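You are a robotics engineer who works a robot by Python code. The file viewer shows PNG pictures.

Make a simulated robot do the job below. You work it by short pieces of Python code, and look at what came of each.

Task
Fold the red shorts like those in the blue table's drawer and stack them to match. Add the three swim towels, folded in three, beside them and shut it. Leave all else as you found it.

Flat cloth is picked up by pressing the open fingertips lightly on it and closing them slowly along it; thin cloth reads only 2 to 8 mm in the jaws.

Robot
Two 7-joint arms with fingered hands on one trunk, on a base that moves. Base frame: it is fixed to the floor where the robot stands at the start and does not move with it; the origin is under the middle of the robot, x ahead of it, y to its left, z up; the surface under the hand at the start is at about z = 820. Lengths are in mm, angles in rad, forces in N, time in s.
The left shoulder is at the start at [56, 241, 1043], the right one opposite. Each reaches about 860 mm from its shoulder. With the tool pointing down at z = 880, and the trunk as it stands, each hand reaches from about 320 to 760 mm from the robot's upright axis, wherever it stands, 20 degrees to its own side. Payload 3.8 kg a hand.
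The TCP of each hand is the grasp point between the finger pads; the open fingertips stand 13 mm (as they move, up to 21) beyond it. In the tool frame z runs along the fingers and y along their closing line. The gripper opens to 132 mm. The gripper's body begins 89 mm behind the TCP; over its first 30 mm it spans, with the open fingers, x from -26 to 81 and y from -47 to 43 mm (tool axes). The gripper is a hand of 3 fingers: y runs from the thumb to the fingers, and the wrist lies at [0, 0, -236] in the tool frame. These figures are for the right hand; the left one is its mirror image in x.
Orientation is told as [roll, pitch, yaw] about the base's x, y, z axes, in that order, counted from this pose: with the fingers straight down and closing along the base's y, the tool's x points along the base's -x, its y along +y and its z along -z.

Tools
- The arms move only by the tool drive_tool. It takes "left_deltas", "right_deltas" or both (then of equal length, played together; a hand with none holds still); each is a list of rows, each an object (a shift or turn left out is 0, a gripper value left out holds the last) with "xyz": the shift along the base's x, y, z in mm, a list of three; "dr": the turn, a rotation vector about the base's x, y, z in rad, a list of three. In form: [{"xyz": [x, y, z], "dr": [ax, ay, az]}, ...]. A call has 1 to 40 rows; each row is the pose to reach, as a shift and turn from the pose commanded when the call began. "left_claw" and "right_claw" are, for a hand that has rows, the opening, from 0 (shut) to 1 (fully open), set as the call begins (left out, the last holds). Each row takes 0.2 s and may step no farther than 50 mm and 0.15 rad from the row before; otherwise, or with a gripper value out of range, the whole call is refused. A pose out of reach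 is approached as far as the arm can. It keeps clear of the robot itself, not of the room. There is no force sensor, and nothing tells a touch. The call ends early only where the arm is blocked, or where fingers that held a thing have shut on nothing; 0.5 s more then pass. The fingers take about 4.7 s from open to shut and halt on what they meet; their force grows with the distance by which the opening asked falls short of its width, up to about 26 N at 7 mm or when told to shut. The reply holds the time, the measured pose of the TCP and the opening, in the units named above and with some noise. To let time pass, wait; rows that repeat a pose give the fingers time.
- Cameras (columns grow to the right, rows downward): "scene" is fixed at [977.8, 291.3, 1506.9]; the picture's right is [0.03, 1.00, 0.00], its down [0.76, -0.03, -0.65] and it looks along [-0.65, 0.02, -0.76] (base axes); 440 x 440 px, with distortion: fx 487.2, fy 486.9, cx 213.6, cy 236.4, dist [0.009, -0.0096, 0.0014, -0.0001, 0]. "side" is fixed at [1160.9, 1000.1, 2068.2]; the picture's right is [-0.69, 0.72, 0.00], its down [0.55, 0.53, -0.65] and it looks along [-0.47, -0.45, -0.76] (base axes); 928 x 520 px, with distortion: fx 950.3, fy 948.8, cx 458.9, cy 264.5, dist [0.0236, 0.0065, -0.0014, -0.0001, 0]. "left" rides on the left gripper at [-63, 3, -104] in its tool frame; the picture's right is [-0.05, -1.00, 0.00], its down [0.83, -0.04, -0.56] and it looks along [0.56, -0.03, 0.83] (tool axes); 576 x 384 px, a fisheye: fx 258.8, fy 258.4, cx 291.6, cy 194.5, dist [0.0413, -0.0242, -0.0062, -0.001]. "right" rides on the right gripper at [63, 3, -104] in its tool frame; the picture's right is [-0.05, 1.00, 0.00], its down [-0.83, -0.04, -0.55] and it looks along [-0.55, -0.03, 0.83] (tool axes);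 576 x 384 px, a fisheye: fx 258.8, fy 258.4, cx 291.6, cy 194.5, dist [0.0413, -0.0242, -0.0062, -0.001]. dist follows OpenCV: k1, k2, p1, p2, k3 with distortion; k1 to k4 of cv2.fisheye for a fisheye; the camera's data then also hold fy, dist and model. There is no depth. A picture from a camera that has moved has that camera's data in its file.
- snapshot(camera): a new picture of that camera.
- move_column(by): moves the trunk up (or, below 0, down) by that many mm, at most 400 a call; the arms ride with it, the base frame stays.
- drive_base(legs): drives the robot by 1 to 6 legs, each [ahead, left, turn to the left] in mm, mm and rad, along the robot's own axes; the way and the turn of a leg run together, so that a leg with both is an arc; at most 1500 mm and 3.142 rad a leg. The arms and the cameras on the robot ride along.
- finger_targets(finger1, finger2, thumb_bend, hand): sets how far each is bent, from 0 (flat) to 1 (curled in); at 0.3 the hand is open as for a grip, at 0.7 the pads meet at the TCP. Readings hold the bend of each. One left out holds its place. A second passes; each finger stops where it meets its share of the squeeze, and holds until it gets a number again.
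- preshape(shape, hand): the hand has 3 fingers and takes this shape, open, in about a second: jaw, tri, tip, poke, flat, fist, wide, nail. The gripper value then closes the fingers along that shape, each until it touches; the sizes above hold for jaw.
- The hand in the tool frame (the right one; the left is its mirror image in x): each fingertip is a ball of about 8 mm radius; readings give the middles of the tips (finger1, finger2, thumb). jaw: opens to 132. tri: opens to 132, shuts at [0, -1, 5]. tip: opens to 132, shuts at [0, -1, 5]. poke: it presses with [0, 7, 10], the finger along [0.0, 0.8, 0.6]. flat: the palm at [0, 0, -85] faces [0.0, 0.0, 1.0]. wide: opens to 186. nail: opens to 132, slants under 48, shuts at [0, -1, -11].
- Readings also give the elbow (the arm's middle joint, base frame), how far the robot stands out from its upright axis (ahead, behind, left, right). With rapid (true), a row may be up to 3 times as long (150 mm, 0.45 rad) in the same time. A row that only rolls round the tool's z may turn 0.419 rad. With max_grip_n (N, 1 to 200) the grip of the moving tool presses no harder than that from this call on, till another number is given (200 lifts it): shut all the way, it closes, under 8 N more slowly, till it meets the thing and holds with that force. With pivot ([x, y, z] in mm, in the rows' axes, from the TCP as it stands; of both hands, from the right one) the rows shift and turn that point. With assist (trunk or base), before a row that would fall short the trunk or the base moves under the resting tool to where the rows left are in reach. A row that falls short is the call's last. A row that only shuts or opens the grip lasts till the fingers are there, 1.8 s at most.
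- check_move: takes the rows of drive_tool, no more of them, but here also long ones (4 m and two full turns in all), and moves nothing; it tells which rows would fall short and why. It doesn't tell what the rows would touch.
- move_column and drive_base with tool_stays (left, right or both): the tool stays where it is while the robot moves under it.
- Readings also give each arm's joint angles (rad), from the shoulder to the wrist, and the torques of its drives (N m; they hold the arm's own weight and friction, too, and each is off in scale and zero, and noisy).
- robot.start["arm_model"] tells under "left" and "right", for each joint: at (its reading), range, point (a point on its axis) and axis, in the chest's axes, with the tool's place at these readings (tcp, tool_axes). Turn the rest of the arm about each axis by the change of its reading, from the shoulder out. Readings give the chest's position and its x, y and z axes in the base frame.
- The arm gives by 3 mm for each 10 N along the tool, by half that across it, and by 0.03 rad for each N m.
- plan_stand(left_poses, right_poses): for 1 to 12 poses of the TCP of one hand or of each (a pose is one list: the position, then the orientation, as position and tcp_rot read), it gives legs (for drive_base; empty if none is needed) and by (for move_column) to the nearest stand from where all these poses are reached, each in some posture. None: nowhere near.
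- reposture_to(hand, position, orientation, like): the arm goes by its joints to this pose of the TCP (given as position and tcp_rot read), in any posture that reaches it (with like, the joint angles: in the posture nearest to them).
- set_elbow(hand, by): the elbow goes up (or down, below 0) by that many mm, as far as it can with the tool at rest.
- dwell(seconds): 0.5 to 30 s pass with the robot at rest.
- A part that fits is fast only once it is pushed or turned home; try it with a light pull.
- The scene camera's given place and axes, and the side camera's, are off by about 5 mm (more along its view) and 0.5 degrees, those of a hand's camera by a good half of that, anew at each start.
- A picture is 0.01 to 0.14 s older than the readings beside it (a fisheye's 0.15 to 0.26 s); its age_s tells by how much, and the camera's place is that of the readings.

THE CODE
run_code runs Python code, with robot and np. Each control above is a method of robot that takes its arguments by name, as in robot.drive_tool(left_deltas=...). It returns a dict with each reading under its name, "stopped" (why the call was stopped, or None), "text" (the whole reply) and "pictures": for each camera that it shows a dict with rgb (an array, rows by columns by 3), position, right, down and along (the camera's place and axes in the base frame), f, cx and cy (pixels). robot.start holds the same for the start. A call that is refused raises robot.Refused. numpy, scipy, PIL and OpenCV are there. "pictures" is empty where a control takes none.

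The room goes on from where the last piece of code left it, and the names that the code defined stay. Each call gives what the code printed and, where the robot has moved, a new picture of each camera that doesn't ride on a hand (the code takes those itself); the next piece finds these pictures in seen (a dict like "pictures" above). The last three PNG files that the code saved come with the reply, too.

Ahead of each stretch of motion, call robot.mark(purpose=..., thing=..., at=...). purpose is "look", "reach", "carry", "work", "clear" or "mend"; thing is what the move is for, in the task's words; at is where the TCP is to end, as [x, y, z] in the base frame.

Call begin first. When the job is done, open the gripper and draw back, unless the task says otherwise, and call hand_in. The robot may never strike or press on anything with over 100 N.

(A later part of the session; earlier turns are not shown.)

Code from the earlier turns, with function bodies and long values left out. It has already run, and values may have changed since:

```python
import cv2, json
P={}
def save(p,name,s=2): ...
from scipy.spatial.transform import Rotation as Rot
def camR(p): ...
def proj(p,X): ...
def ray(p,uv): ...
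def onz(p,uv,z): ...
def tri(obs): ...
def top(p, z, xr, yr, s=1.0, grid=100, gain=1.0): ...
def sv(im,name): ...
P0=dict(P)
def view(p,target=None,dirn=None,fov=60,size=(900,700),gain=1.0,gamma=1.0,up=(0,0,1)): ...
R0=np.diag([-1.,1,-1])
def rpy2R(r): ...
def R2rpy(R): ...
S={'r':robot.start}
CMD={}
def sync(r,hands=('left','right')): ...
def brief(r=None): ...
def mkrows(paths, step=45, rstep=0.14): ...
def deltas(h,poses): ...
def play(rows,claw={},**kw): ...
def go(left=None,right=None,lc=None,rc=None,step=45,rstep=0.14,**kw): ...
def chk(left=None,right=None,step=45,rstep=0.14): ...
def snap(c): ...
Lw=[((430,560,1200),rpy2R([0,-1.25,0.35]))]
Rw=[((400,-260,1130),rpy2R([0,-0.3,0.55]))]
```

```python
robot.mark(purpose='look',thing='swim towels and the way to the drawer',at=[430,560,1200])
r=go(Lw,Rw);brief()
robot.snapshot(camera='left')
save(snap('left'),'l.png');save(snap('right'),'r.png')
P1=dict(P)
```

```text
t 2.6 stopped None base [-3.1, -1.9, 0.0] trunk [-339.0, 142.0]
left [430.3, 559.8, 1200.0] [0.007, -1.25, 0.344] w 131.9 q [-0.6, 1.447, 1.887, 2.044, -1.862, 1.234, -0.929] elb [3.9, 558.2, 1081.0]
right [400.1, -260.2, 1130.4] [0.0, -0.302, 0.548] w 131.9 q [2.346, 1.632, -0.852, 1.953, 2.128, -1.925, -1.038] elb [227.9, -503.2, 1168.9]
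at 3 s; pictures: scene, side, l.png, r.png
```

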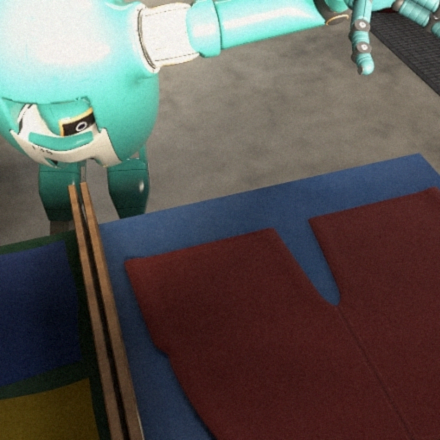

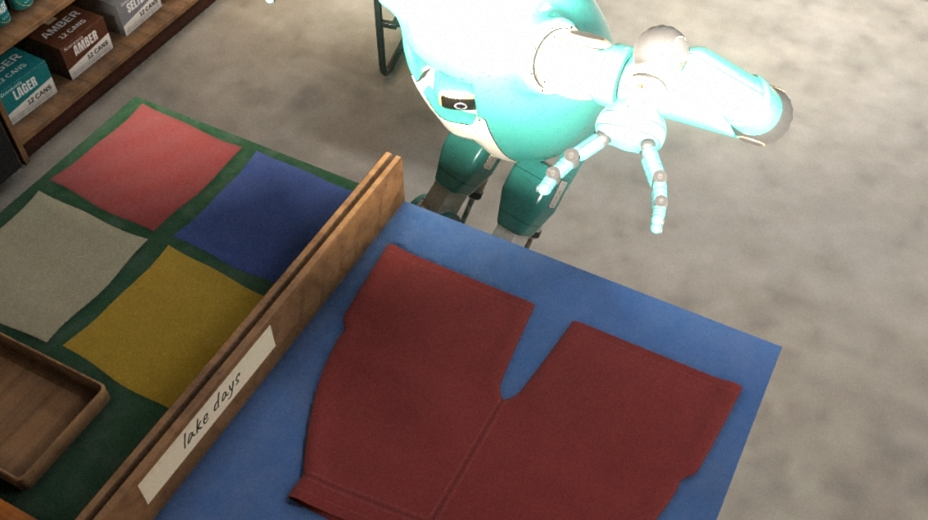

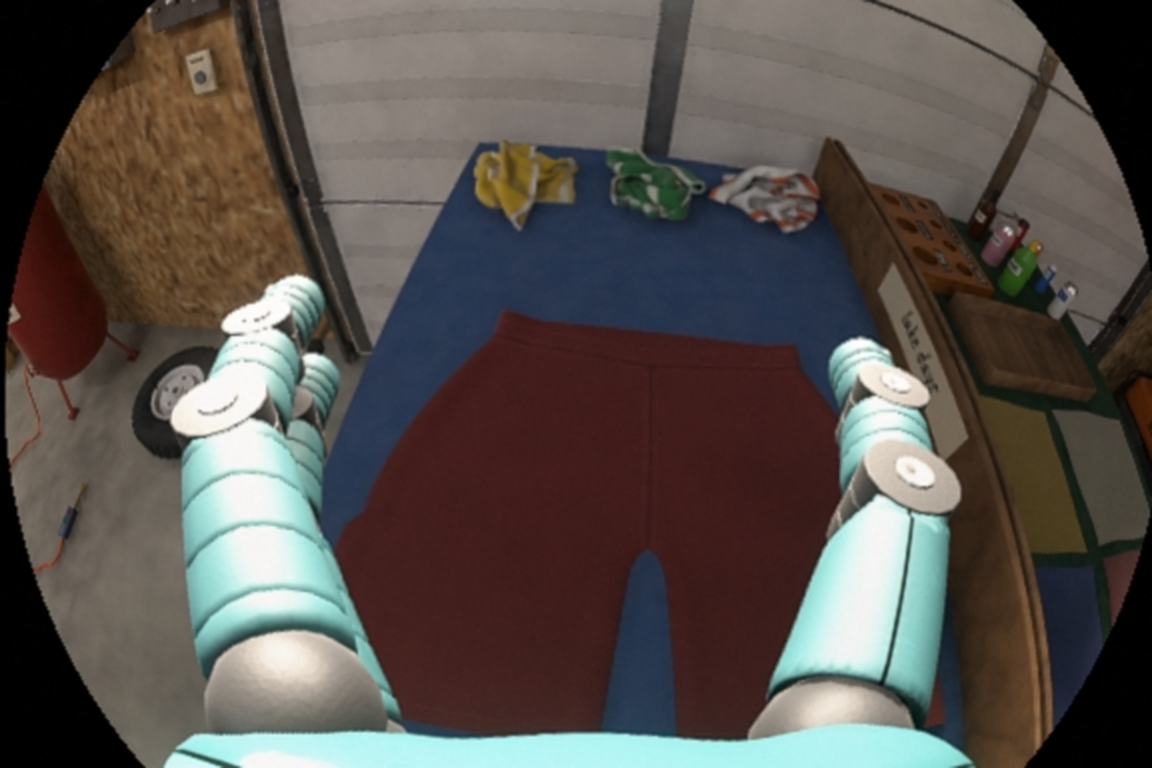

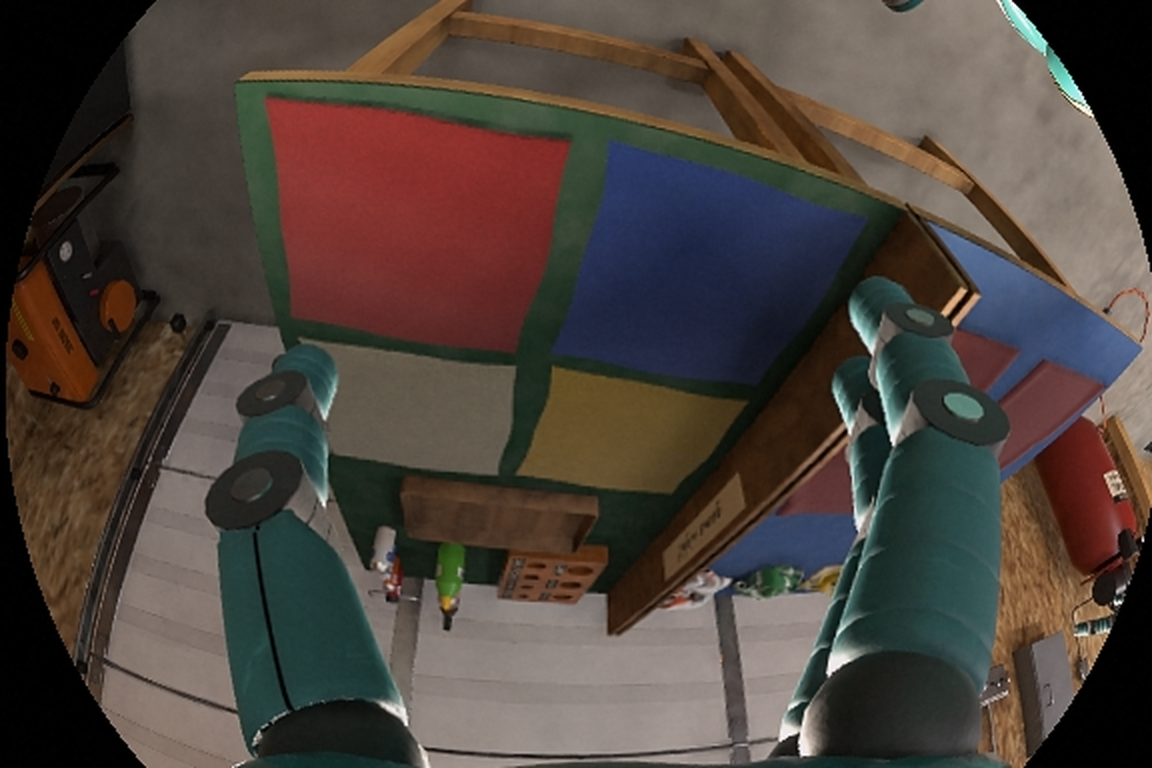

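```python
def avg(c,n=6):
    ps=[robot.snapshot(camera=c)['pictures'][c] for i in range(n)]
    p=dict(ps[-1]);p['rgb']=np.mean([q['rgb'].astype(float) for q in ps],0).round().astype(np.uint8)
    for k in ('position','right','down','along'): p[k]=np.mean([q[k] for q in ps],0)
    P[c]=p;return p
avg('left');avg('right');P1=dict(P)
sv(view(P['right'],target=(860,200,880),fov=30,gamma=0.7)['rgb'],'v1.png')
sv(top(P['left'],820,(200,1600),(-100,1300),0.8,gain=1.6),'t1.png')
sv(top(P['left'],0,(-500,2500),(0,3500),0.3,gain=1.3,grid=500),'t2.png')
```

```text
at 3 s; pictures: v1.png, t1.png, t2.png
```

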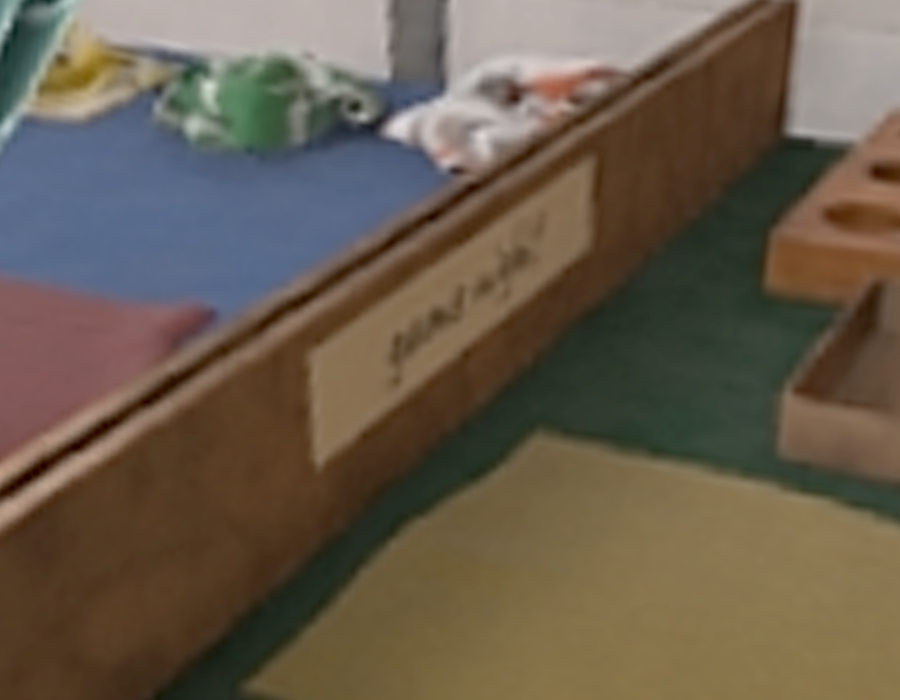

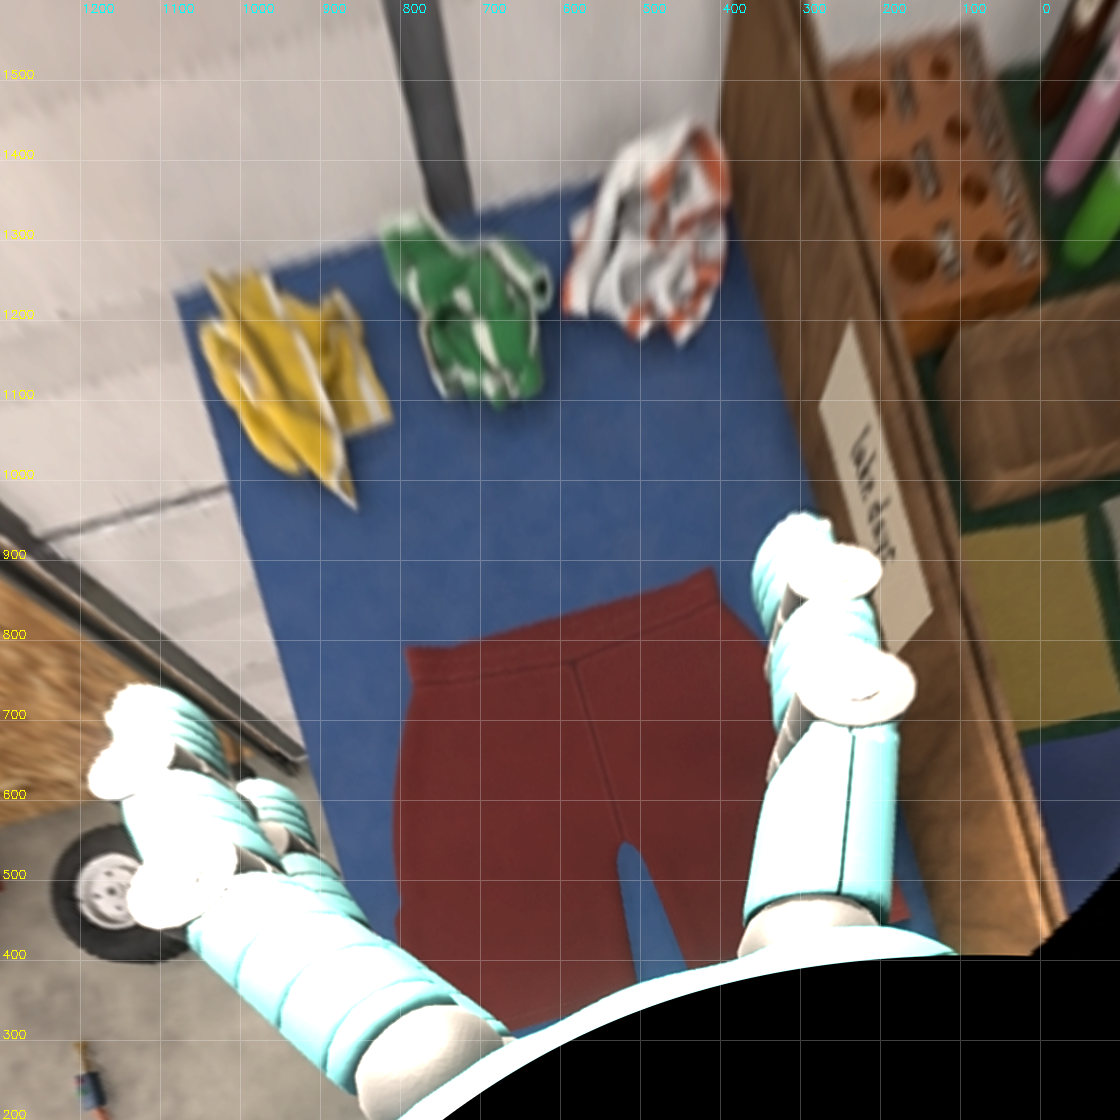

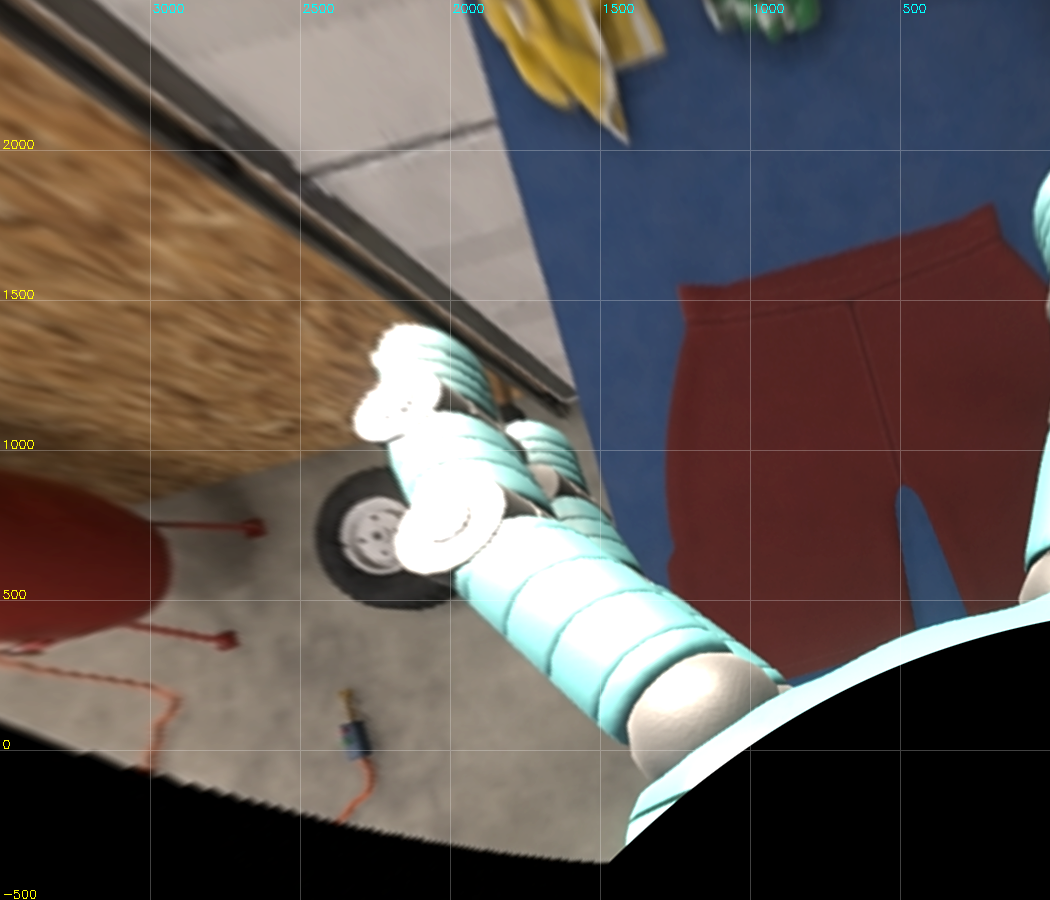

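```python
avg('side');avg('scene');P1=dict(P)
# table corners in side camera
for uv in [(781,346.5),(404,202),(718,519),(159,518)]:
    print(uv,onz(P['side'],uv,820).round(1))
for uv in [(419,154),(98,225)]:
    print(uv,onz(P['scene'],uv,820).round(1))
print(tri([(P['side'],(781,346.5)),(P['scene'],(419,154))]))
print(tri([(P['side'],(404,202)),(P['scene'],(98,225))]))
print(tri([(P['side'],(533,304)),(P['scene'],(274,229)),(P0['left'],(284,74))]))
print(tri([(P['side'],(573,321)),(P['scene'],(308,219)),(P0['left'],(221,91))]))
print(tri([(P['side'],(391,244)),(P['scene'],(125,259)),(P0['left'],(510,55))]))
print('board top',tri([(P['side'],(399,156)),(P['scene'],(72,185))]),tri([(P['side'],(399,156)),(P['scene'],(83,183))]))
print(onz(P['left'],(239,71),820), onz(P['left'],(163,238),820))
```

```text
(781, 346.5) [[164.8 761.  820. ]]
(404, 202) [[357.2  93.5 820. ]]
(718, 519) [[483.9 854.7 820. ]]
(159, 518) [[1023.2  287.9  820. ]]
(419, 154) [[167.3 765.5 820. ]]
(98, 225) [[352.4  93.4 820. ]]
(array([170.27130232, 762.57096176, 824.46069463]), [1.572559629573224, 1.5725596295732096])
(array([358.59320393,  95.63528857, 824.75537684]), [1.5284167103994104, 1.5284167103994355])
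(array([376.83328675, 425.56023878, 826.57871457]), [4.458795048949225, 2.318117026039126, 5.768611108847416])
(array([357.27192928, 492.34432138, 827.39813248]), [2.3725190567344954, 0.7562419993345069, 2.8121072572298558])
(array([447.77209567, 156.18128185, 828.02565648]), [1.0730465217161866, 4.87576474613562, 4.416675030509335])
board top (array([333.25042347,  61.47887692, 902.36963346]), [3.6849483252312543, 3.684948325231237]) (array([357.89810329,  89.07677888, 932.93806952]), [0.7167760093890744, 0.7167760093889637])
[[1228.82360584 1082.29405838  820.        ]] [[486.87380174 859.50375282 820.        ]]
at 3 s; pictures: none, as the robot has not moved
```

```python
TA=0.281-np.pi/2; TO=np.array([170.,763.,0]); TR=Rot.from_euler('z',TA).as_matrix()
def T2B(p): return np.array(p,float)@TR.T+TO
def B2T(p): return (np.array(p,float)-TO)@TR
def camT(p):
    q=dict(p);q['position']=B2T(p['position'])
    for k in ('right','down','along'): q[k]=np.array(p[k])@TR
    return q
def baseT(r=None):
    r=r or S['r'];x,y,h=r['robot x, y, heading'];p=B2T([x,y,0]);return np.array([p[0],p[1],h-TA])
def leg(a,b):
    th=b[2]-a[2];c,s=np.cos(a[2]),np.sin(a[2]);d=np.array([[c,s],[-s,c]])@(np.array(b[:2])-np.array(a[:2]))
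    if abs(th)>1e-4:
        V=np.array([[np.sin(th),-(1-np.cos(th))],[1-np.cos(th),np.sin(th)]])/th;d=np.linalg.solve(V,d)
    return [round(float(d[0]),1),round(float(d[1]),1),round(float(th),4)]
def drive(*wps,**kw):
    a=baseT();L=[]
    for b in wps: L.append(leg(a,b));a=np.array(b,float)
    print('legs',L)
    r=robot.drive_base(legs=L,**kw);sync(r);print('stopped',r['stopped'],'baseT',baseT().round(3));return r
print(baseT())
robot.mark(purpose='reach',thing="blue table's drawer",at=[float(v) for v in T2B([-220,140,1130])])
r=drive((-200,-440,1.05),(-620,400,0))
brief()
avg('left');avg('right');P2=dict(P)
save(P['left'],'l.png');save(P['right'],'r.png')
```

```text
[ 686.89605529 -378.43021711    1.28979633]
legs [[-403.8, 794.4, -0.2398], [60.3, 981.9, -1.05]]
stopped None baseT [-6.16191e+02  3.95492e+02  1.50000e-02]
t 18.5 stopped None base [379.1, 1464.7, -1.275] trunk [-340.0, 142.0]
left [1039.3, 1220.3, 1200.1] [0.004, -1.253, -0.93] w 131.9 q [-0.599, 1.443, 1.885, 2.047, -1.864, 1.23, -0.925] elb [914.1, 1628.0, 1080.1]
right [246.5, 1009.7, 1130.0] [0.0, -0.302, -0.726] w 131.9 q [2.346, 1.63, -0.853, 1.953, 2.128, -1.925, -1.038] elb [-35.0, 1103.1, 1169.9]
at 18 s; pictures: scene, side, l.png, r.png
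```

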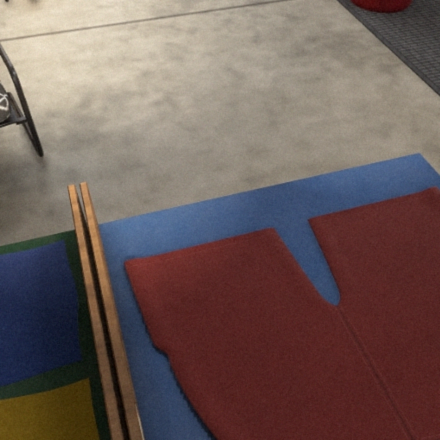

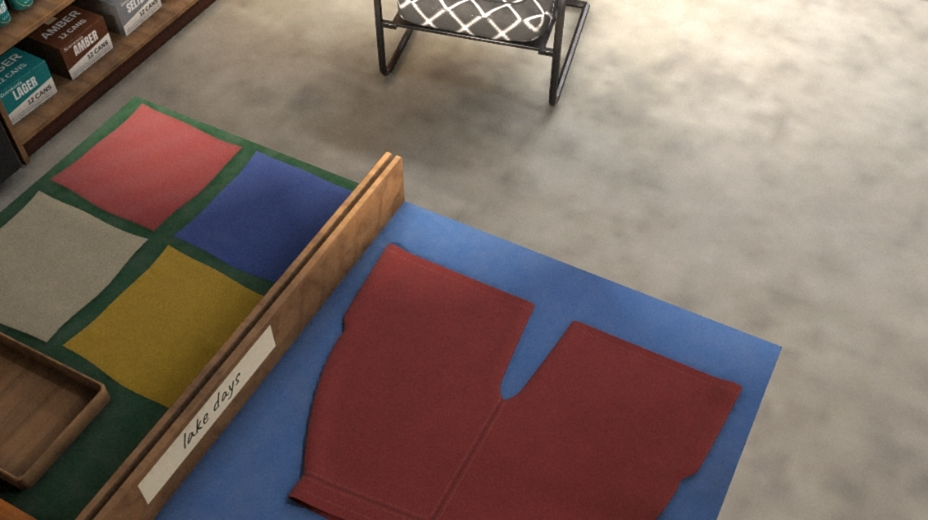

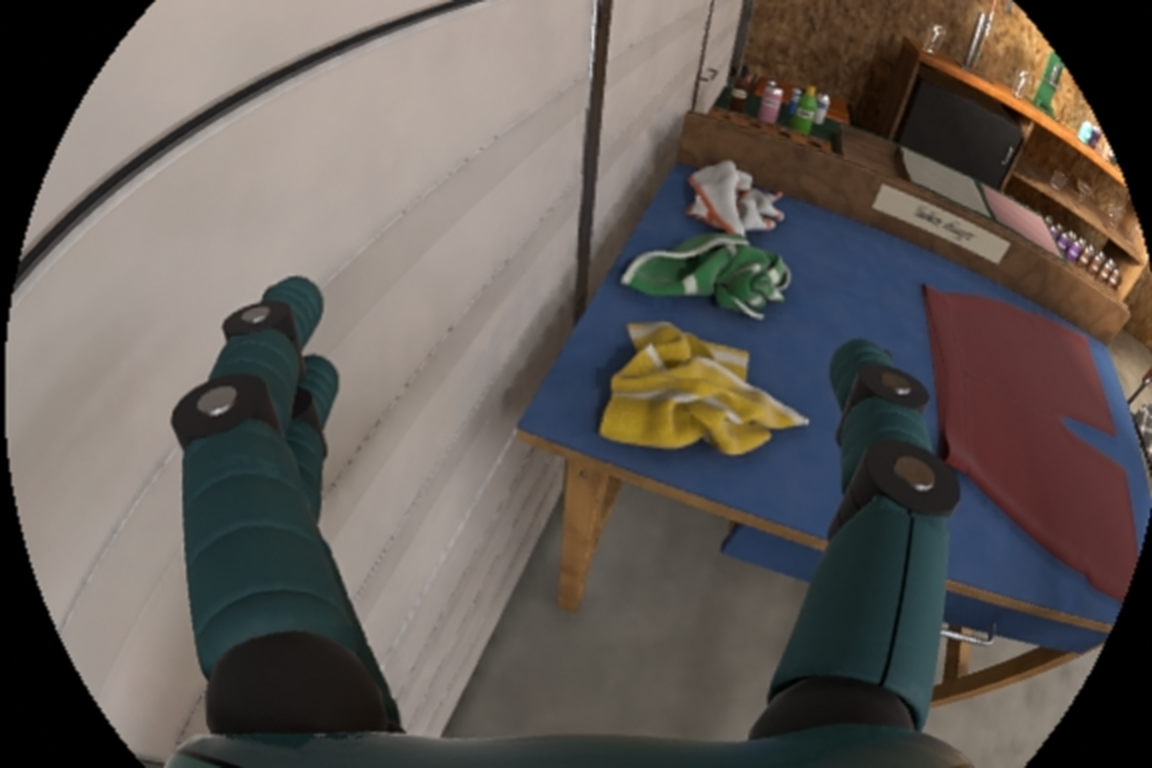

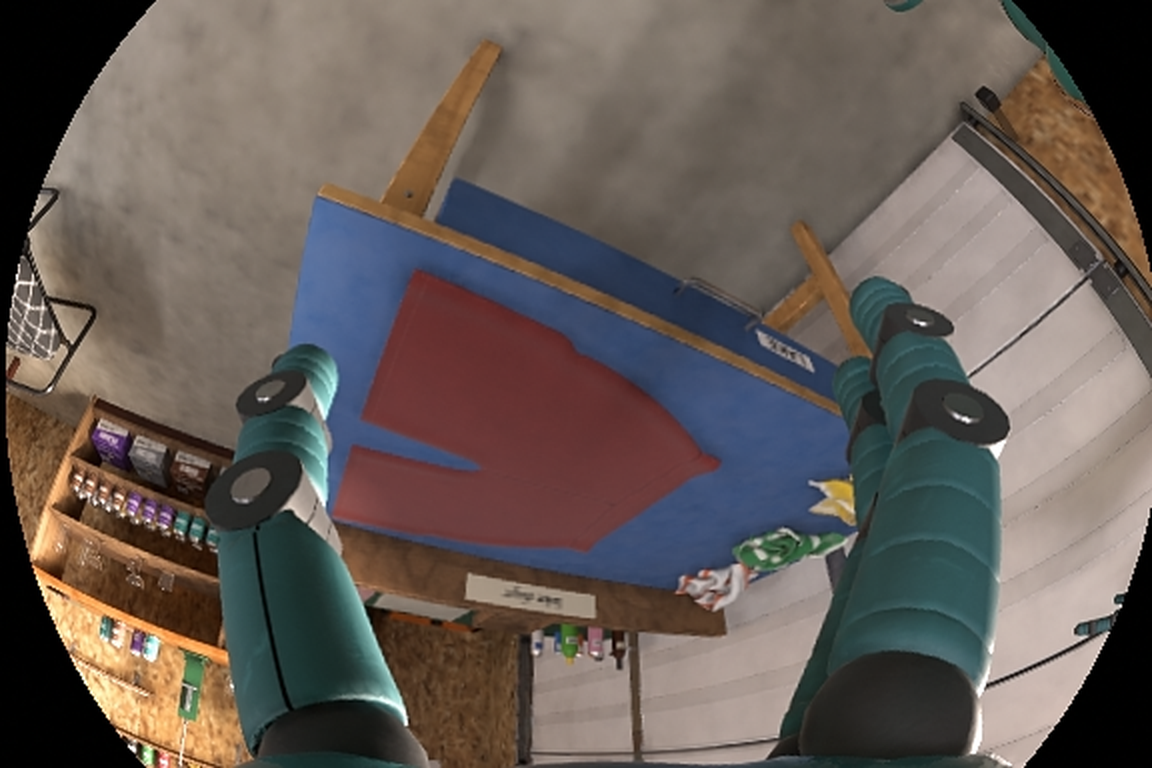

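```python
L2=camT(P2['left']);Rr2=camT(P2['right'])
print(L2['position'],Rr2['position'])
vr=view(Rr2,target=(20,520,740),fov=40,gamma=0.7);vl=view(L2,target=(20,520,740),fov=50,gamma=0.7)
sv(vr['rgb'],'v1.png');sv(vl['rgb'],'v2.png')
a=top(L2,824,(-100,800),(-100,1200),0.7,gain=1.4);b=top(Rr2,824,(-100,800),(-100,1200),0.7,gain=1.4)
sv(np.vstack([a,b]),'t1.png')
```

```text
[-274.68060139  936.08816744 1292.9       ] [-294.4640022   95.5056093 1210.3      ]
at 18 s; pictures: v1.png, v2.png, t1.png
```

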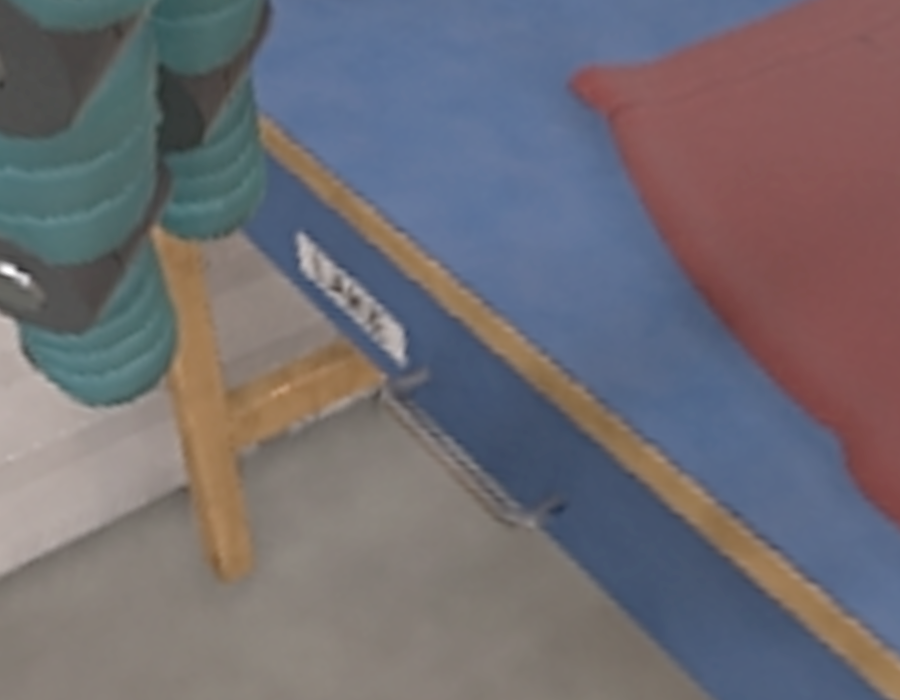

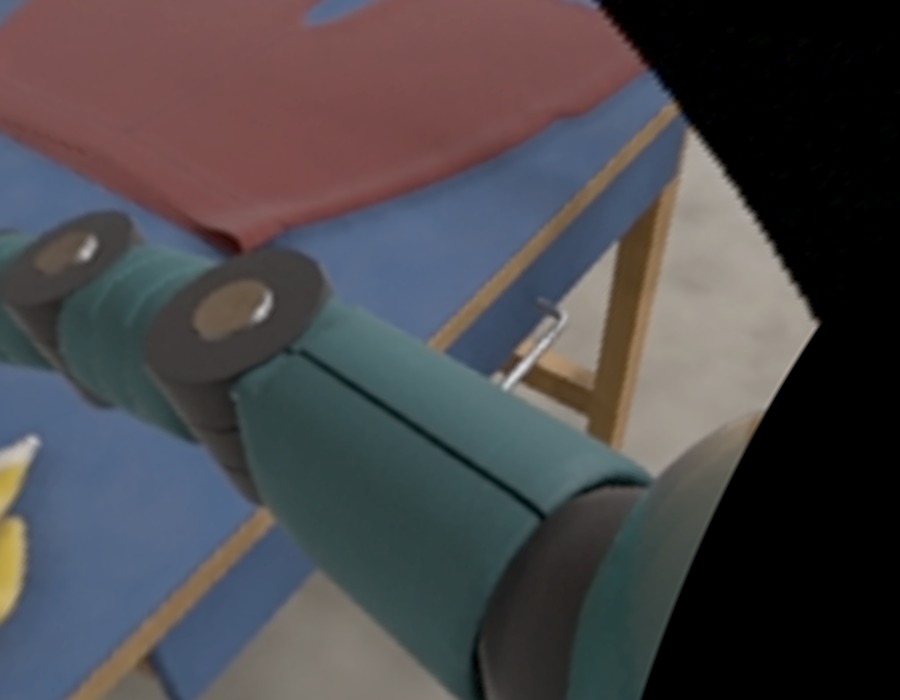

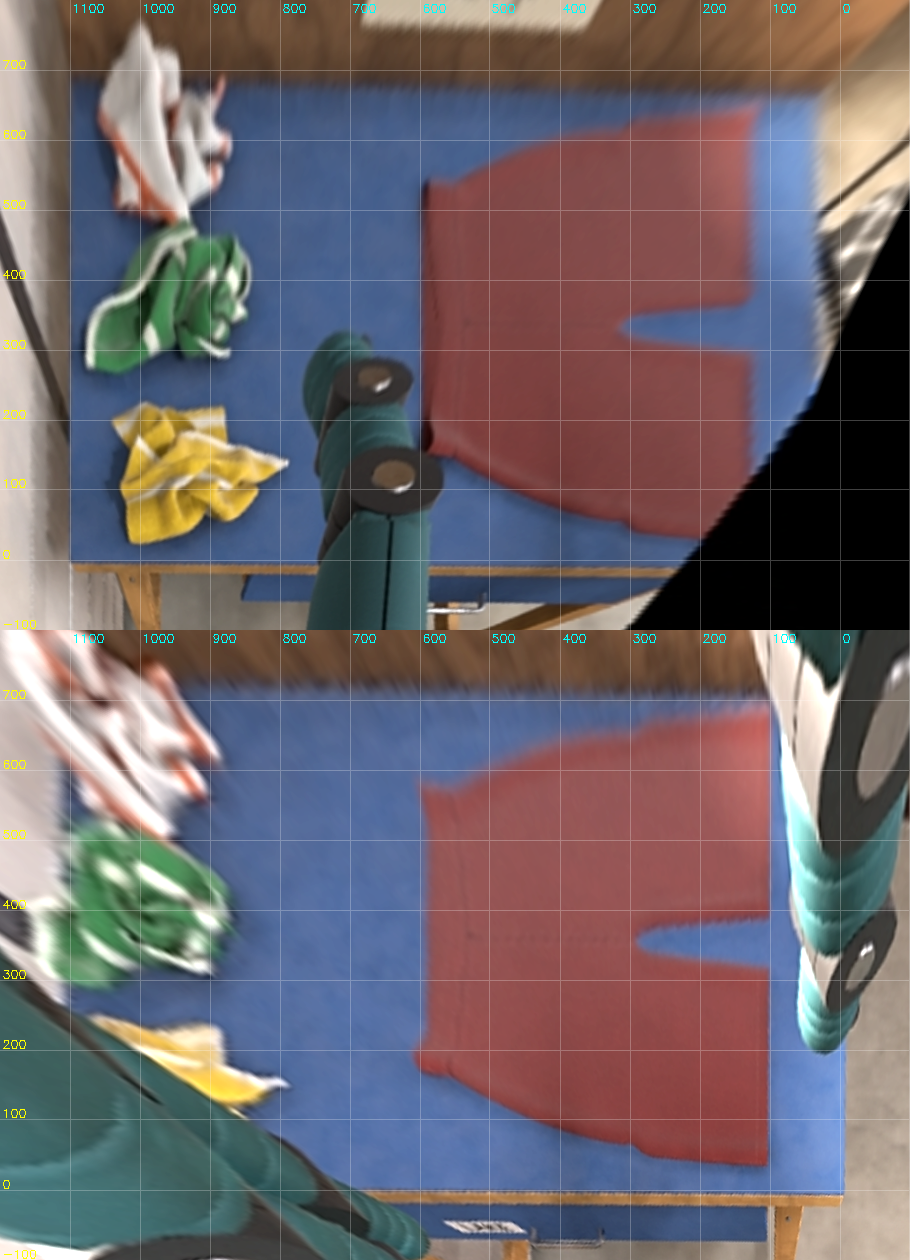

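```python
print(tri([(vr,(528,522)),(vl,(564,315))]))
print(tri([(vr,(563,505)),(vl,(541,301))]))
def onx(p,uv,x):
    d=ray(p,uv);o=np.array(p['position'],float);return o+d*((x-o[0])/d[:,0])[:,None]
for x in (-20,-10,0): print(x,onx(vr,[(528,522),(383,395)],x).round(0))
for x in (15,25,35): print(x,onx(vr,[(563,505),(427,374),(700,690)],x).round(0),onx(Rr2,[(227,89)],x).round(0),onx(L2,[(361,276)],x).round(0))
def crop(p,box,s=4,gamma=0.75,g=20):
    x0,y0,x1,y1=box;im=p['rgb'][y0:y1,x0:x1]
    im=cv2.resize(im,None,fx=s,fy=s,interpolation=cv2.INTER_CUBIC);im=(255*(im/255.)**gamma).astype(np.uint8)
    if g:
        for x in range((x0//g+1)*g,x1,g):
            c=int((x-x0+.5)*s);cv2.line(im,(c,0),(c,8),(255,255,0),1);cv2.putText(im,str(x),(c-10,20),0,0.35,(255,255,0),1)
        for y in range((y0//g+1)*g,y1,g):
            c=int((y-y0+.5)*s);cv2.line(im,(0,c),(8,c),(255,255,0),1);cv2.putText(im,str(y),(10,c+4),0,0.35,(255,255,0),1)
    return im
sv(crop(P2['right'],(140,70,440,330),4),'v1.png')
sv(crop(P2['left'],(240,50,576,340),4),'v2.png')
```

```text
(array([-16.05376309, 409.60113102, 714.05879475]), [4.996627847267662, 4.996627847267737])
(array([  7.14298466, 407.45740897, 714.66109501]), [3.804731814584024, 3.8047318145839952])
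-20 [[-20. 400. 731.]
 [-20. 531. 719.]]
-10 [[-10. 411. 714.]
 [-10. 546. 701.]]
0 [[  0. 422. 696.]
 [  0. 562. 683.]]
15 [[ 15. 412. 709.]
 [ 15. 536. 712.]
 [ 15. 302. 670.]] [[ 15. 110. 674.]] [[ 15. 825. 668.]]
25 [[ 25. 422. 693.]
 [ 25. 550. 696.]
 [ 25. 309. 652.]] [[ 25. 111. 657.]] [[ 25. 821. 646.]]
35 [[ 35. 432. 677.]
 [ 35. 565. 680.]
 [ 35. 316. 635.]] [[ 35. 111. 639.]] [[ 35. 817. 624.]]
at 18 s; pictures: v1.png, v2.png
```

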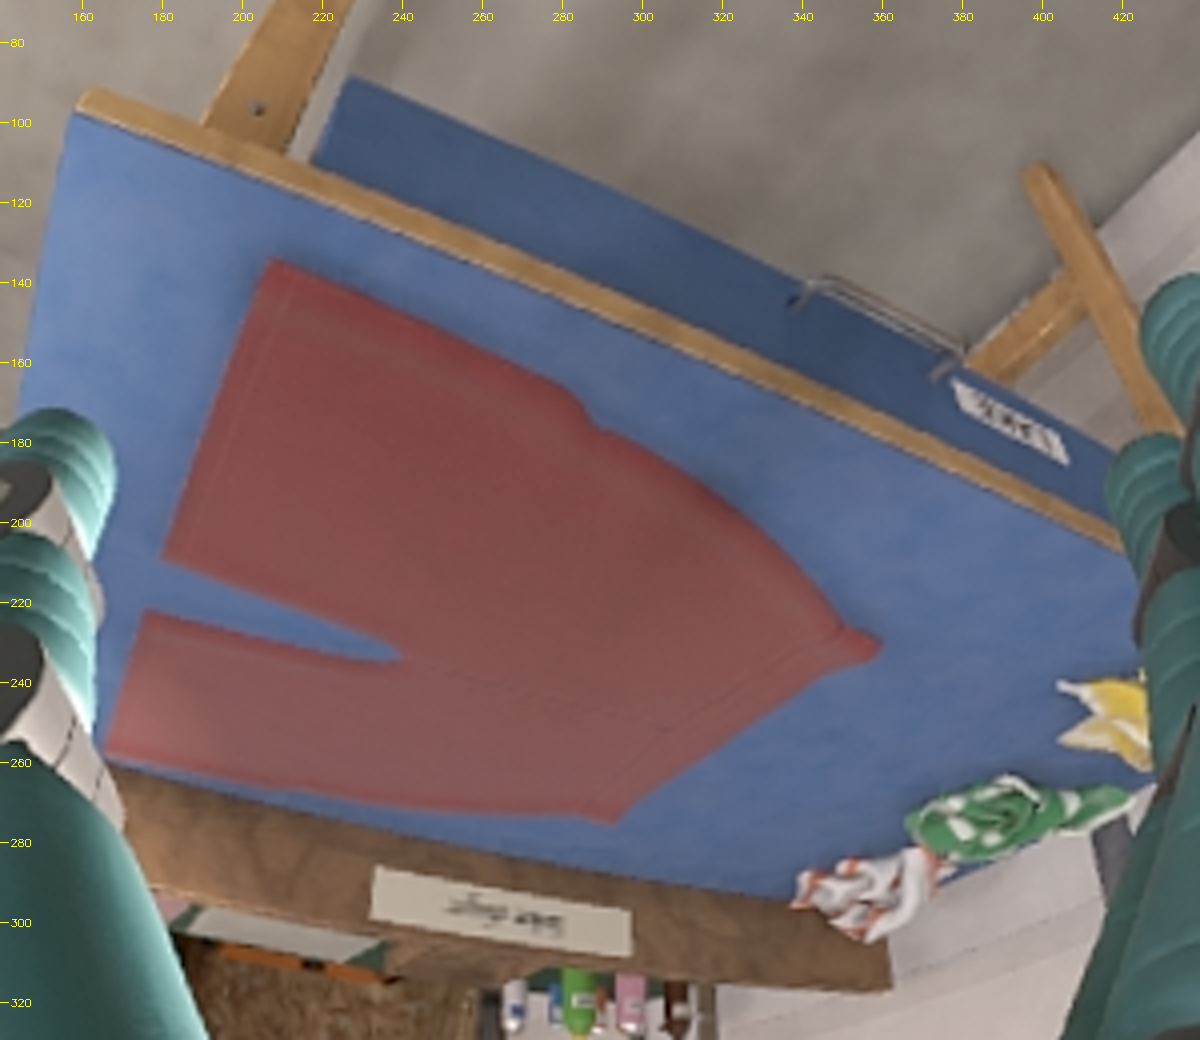

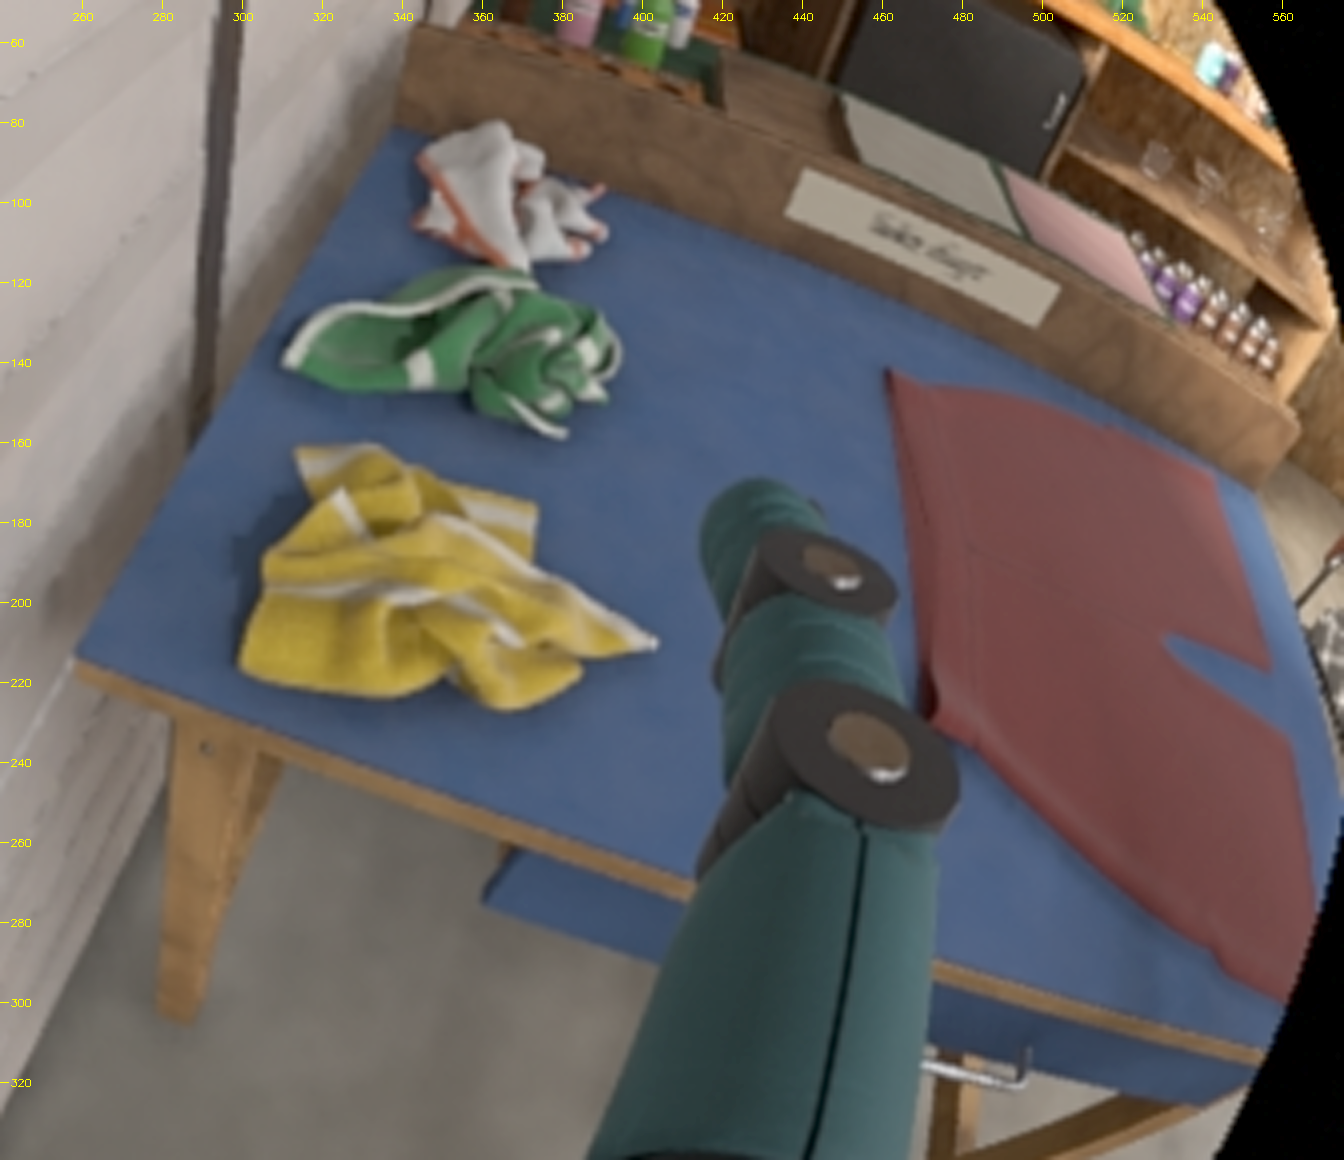

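```python
sv(crop(P1['left'],(150,50,576,384),3),'v1.png')
sv(crop(P1['right'],(100,20,576,330),3),'v2.png')
sv(crop(P1['side'],(30,80,800,520),2,g=50),'v3.png')
```

```text
at 18 s; pictures: v1.png, v2.png, v3.png
```

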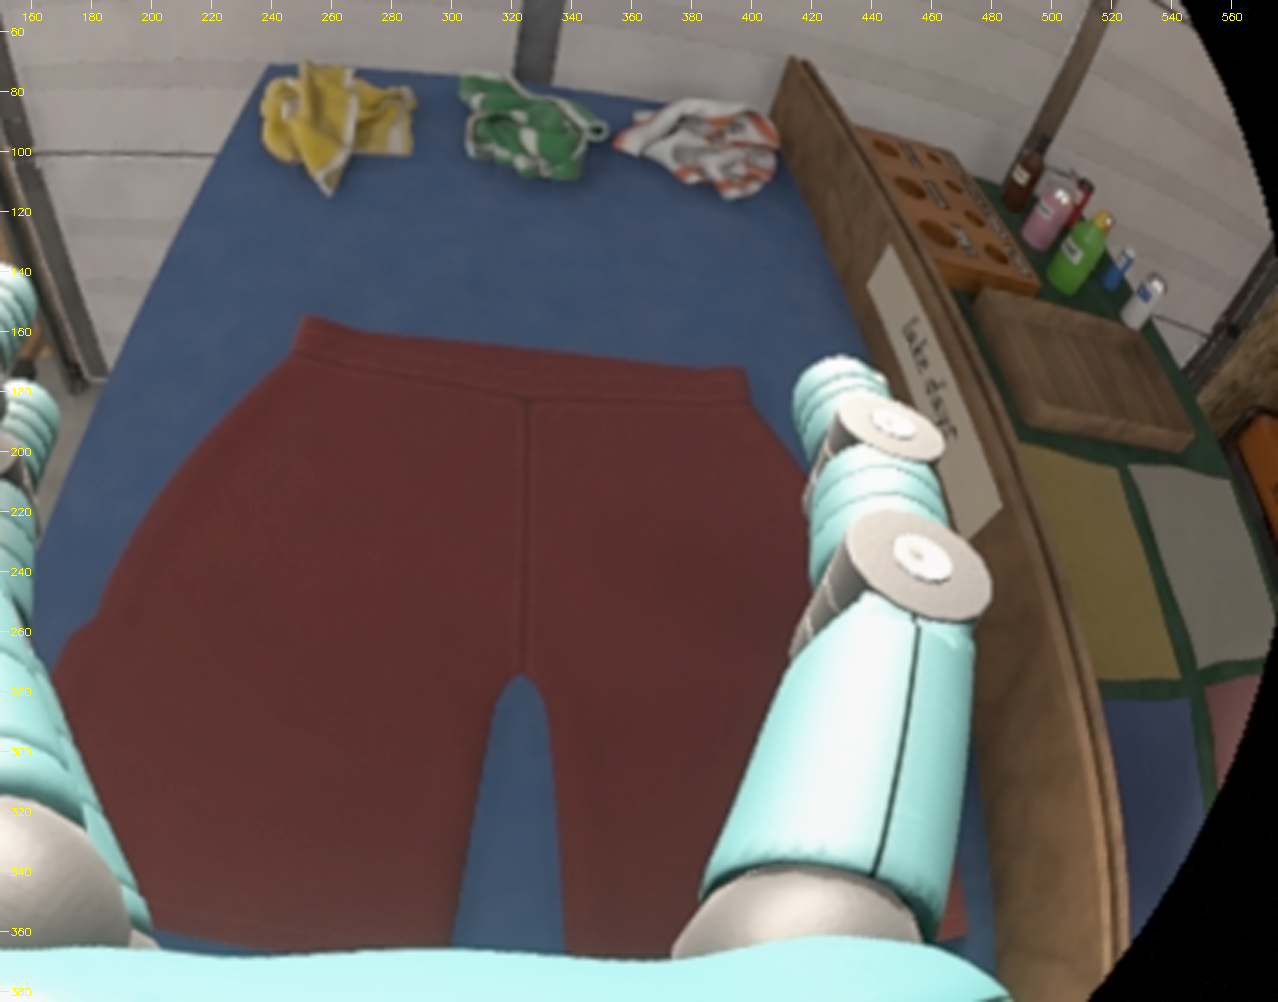

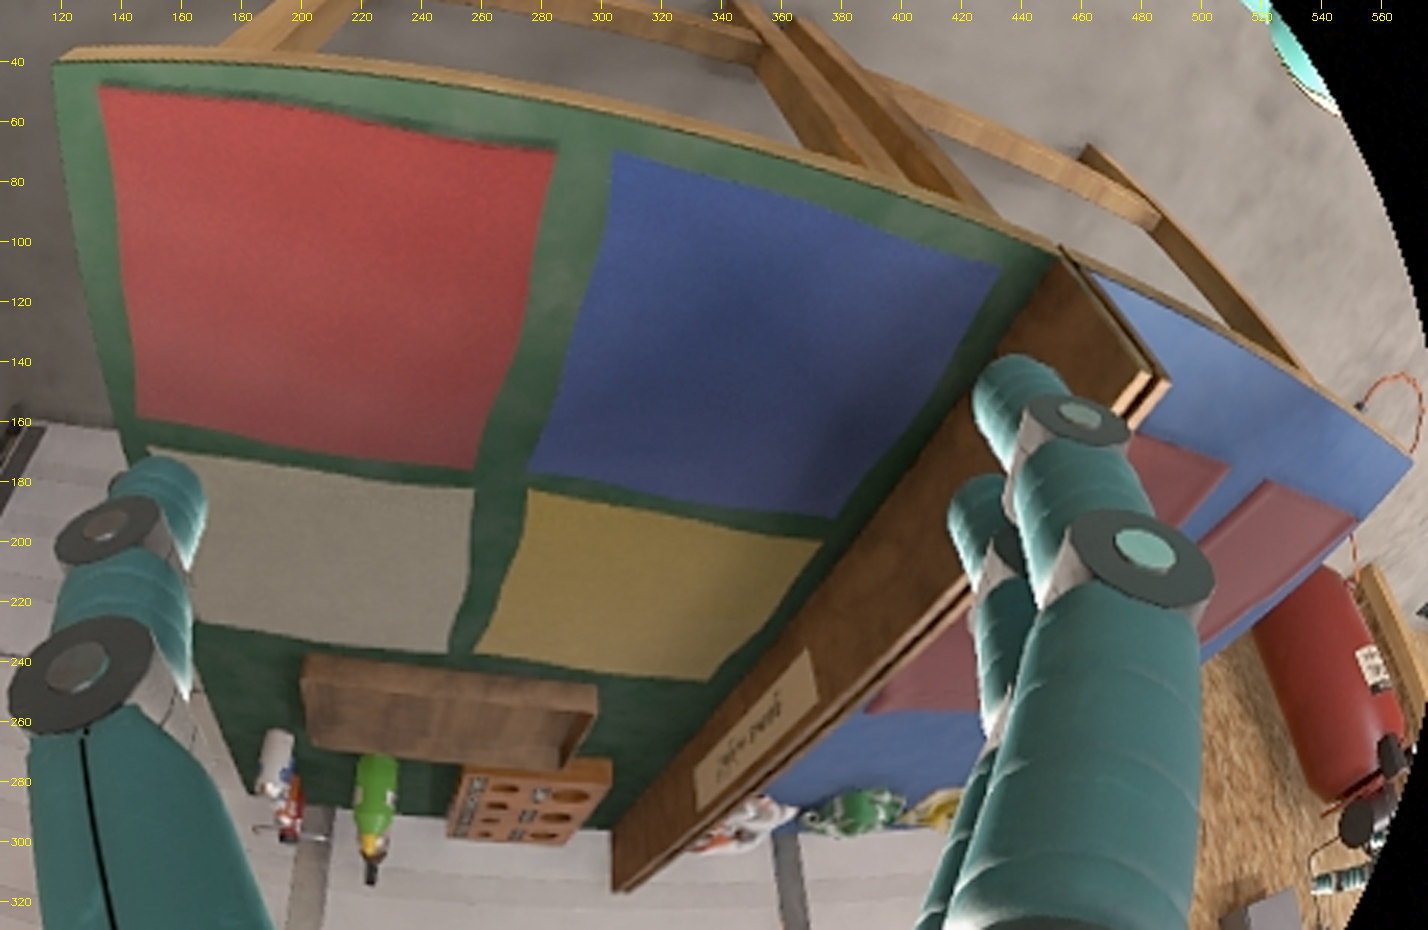

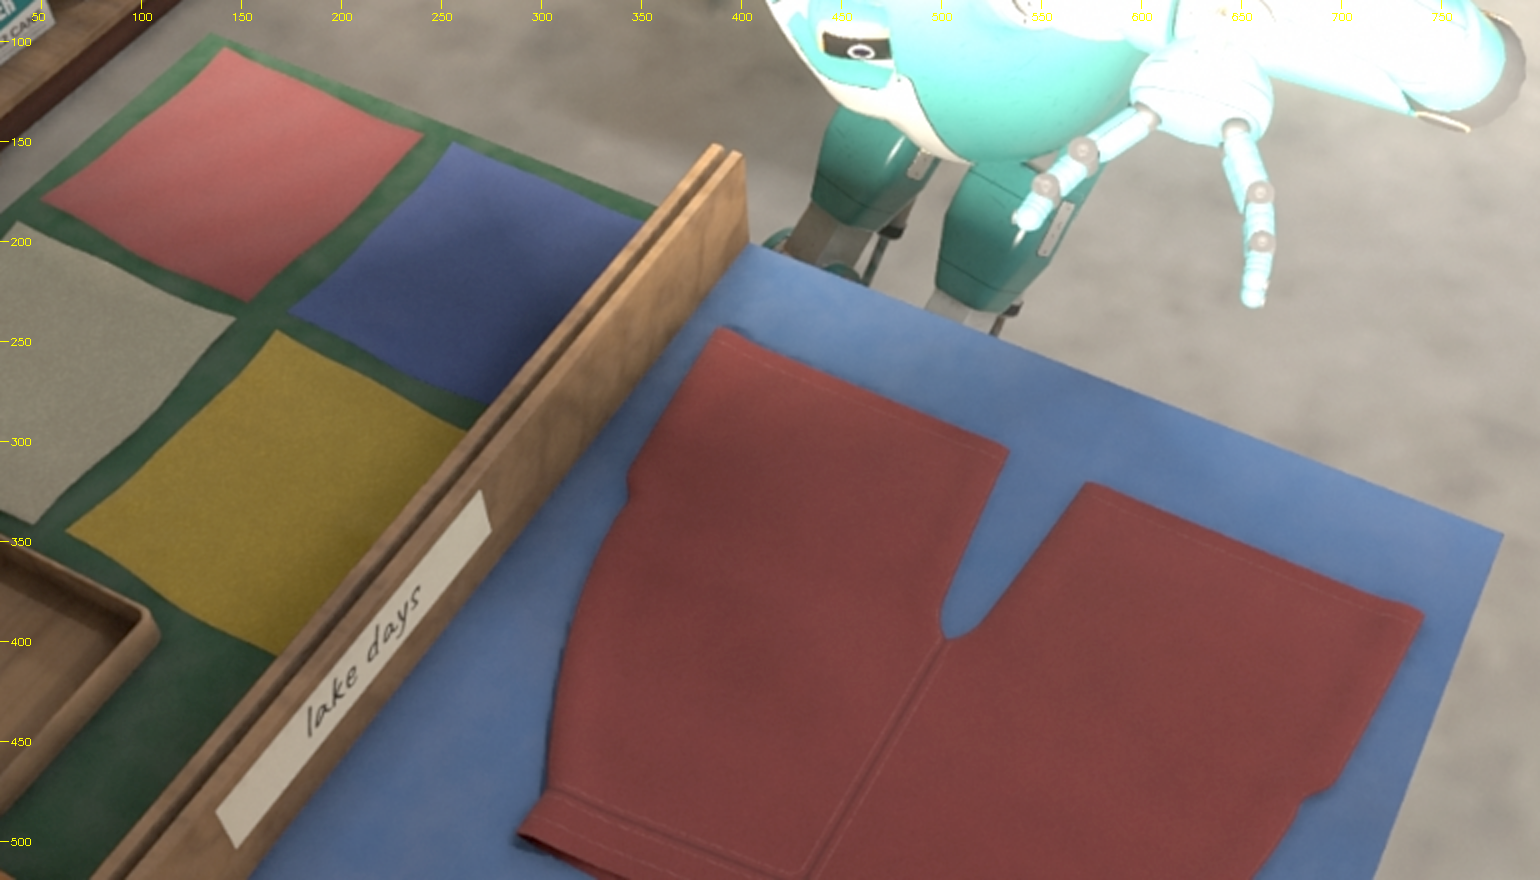

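```python
sv(crop(P0['left'],(0,0,576,240),3),'v1.png')
sv(crop(P0['right'],(20,40,576,360),3),'v2.png')
sv(crop(P1['scene'],(0,130,440,440),3),'v3.png')
```

```text
at 18 s; pictures: v1.png, v2.png, v3.png
```

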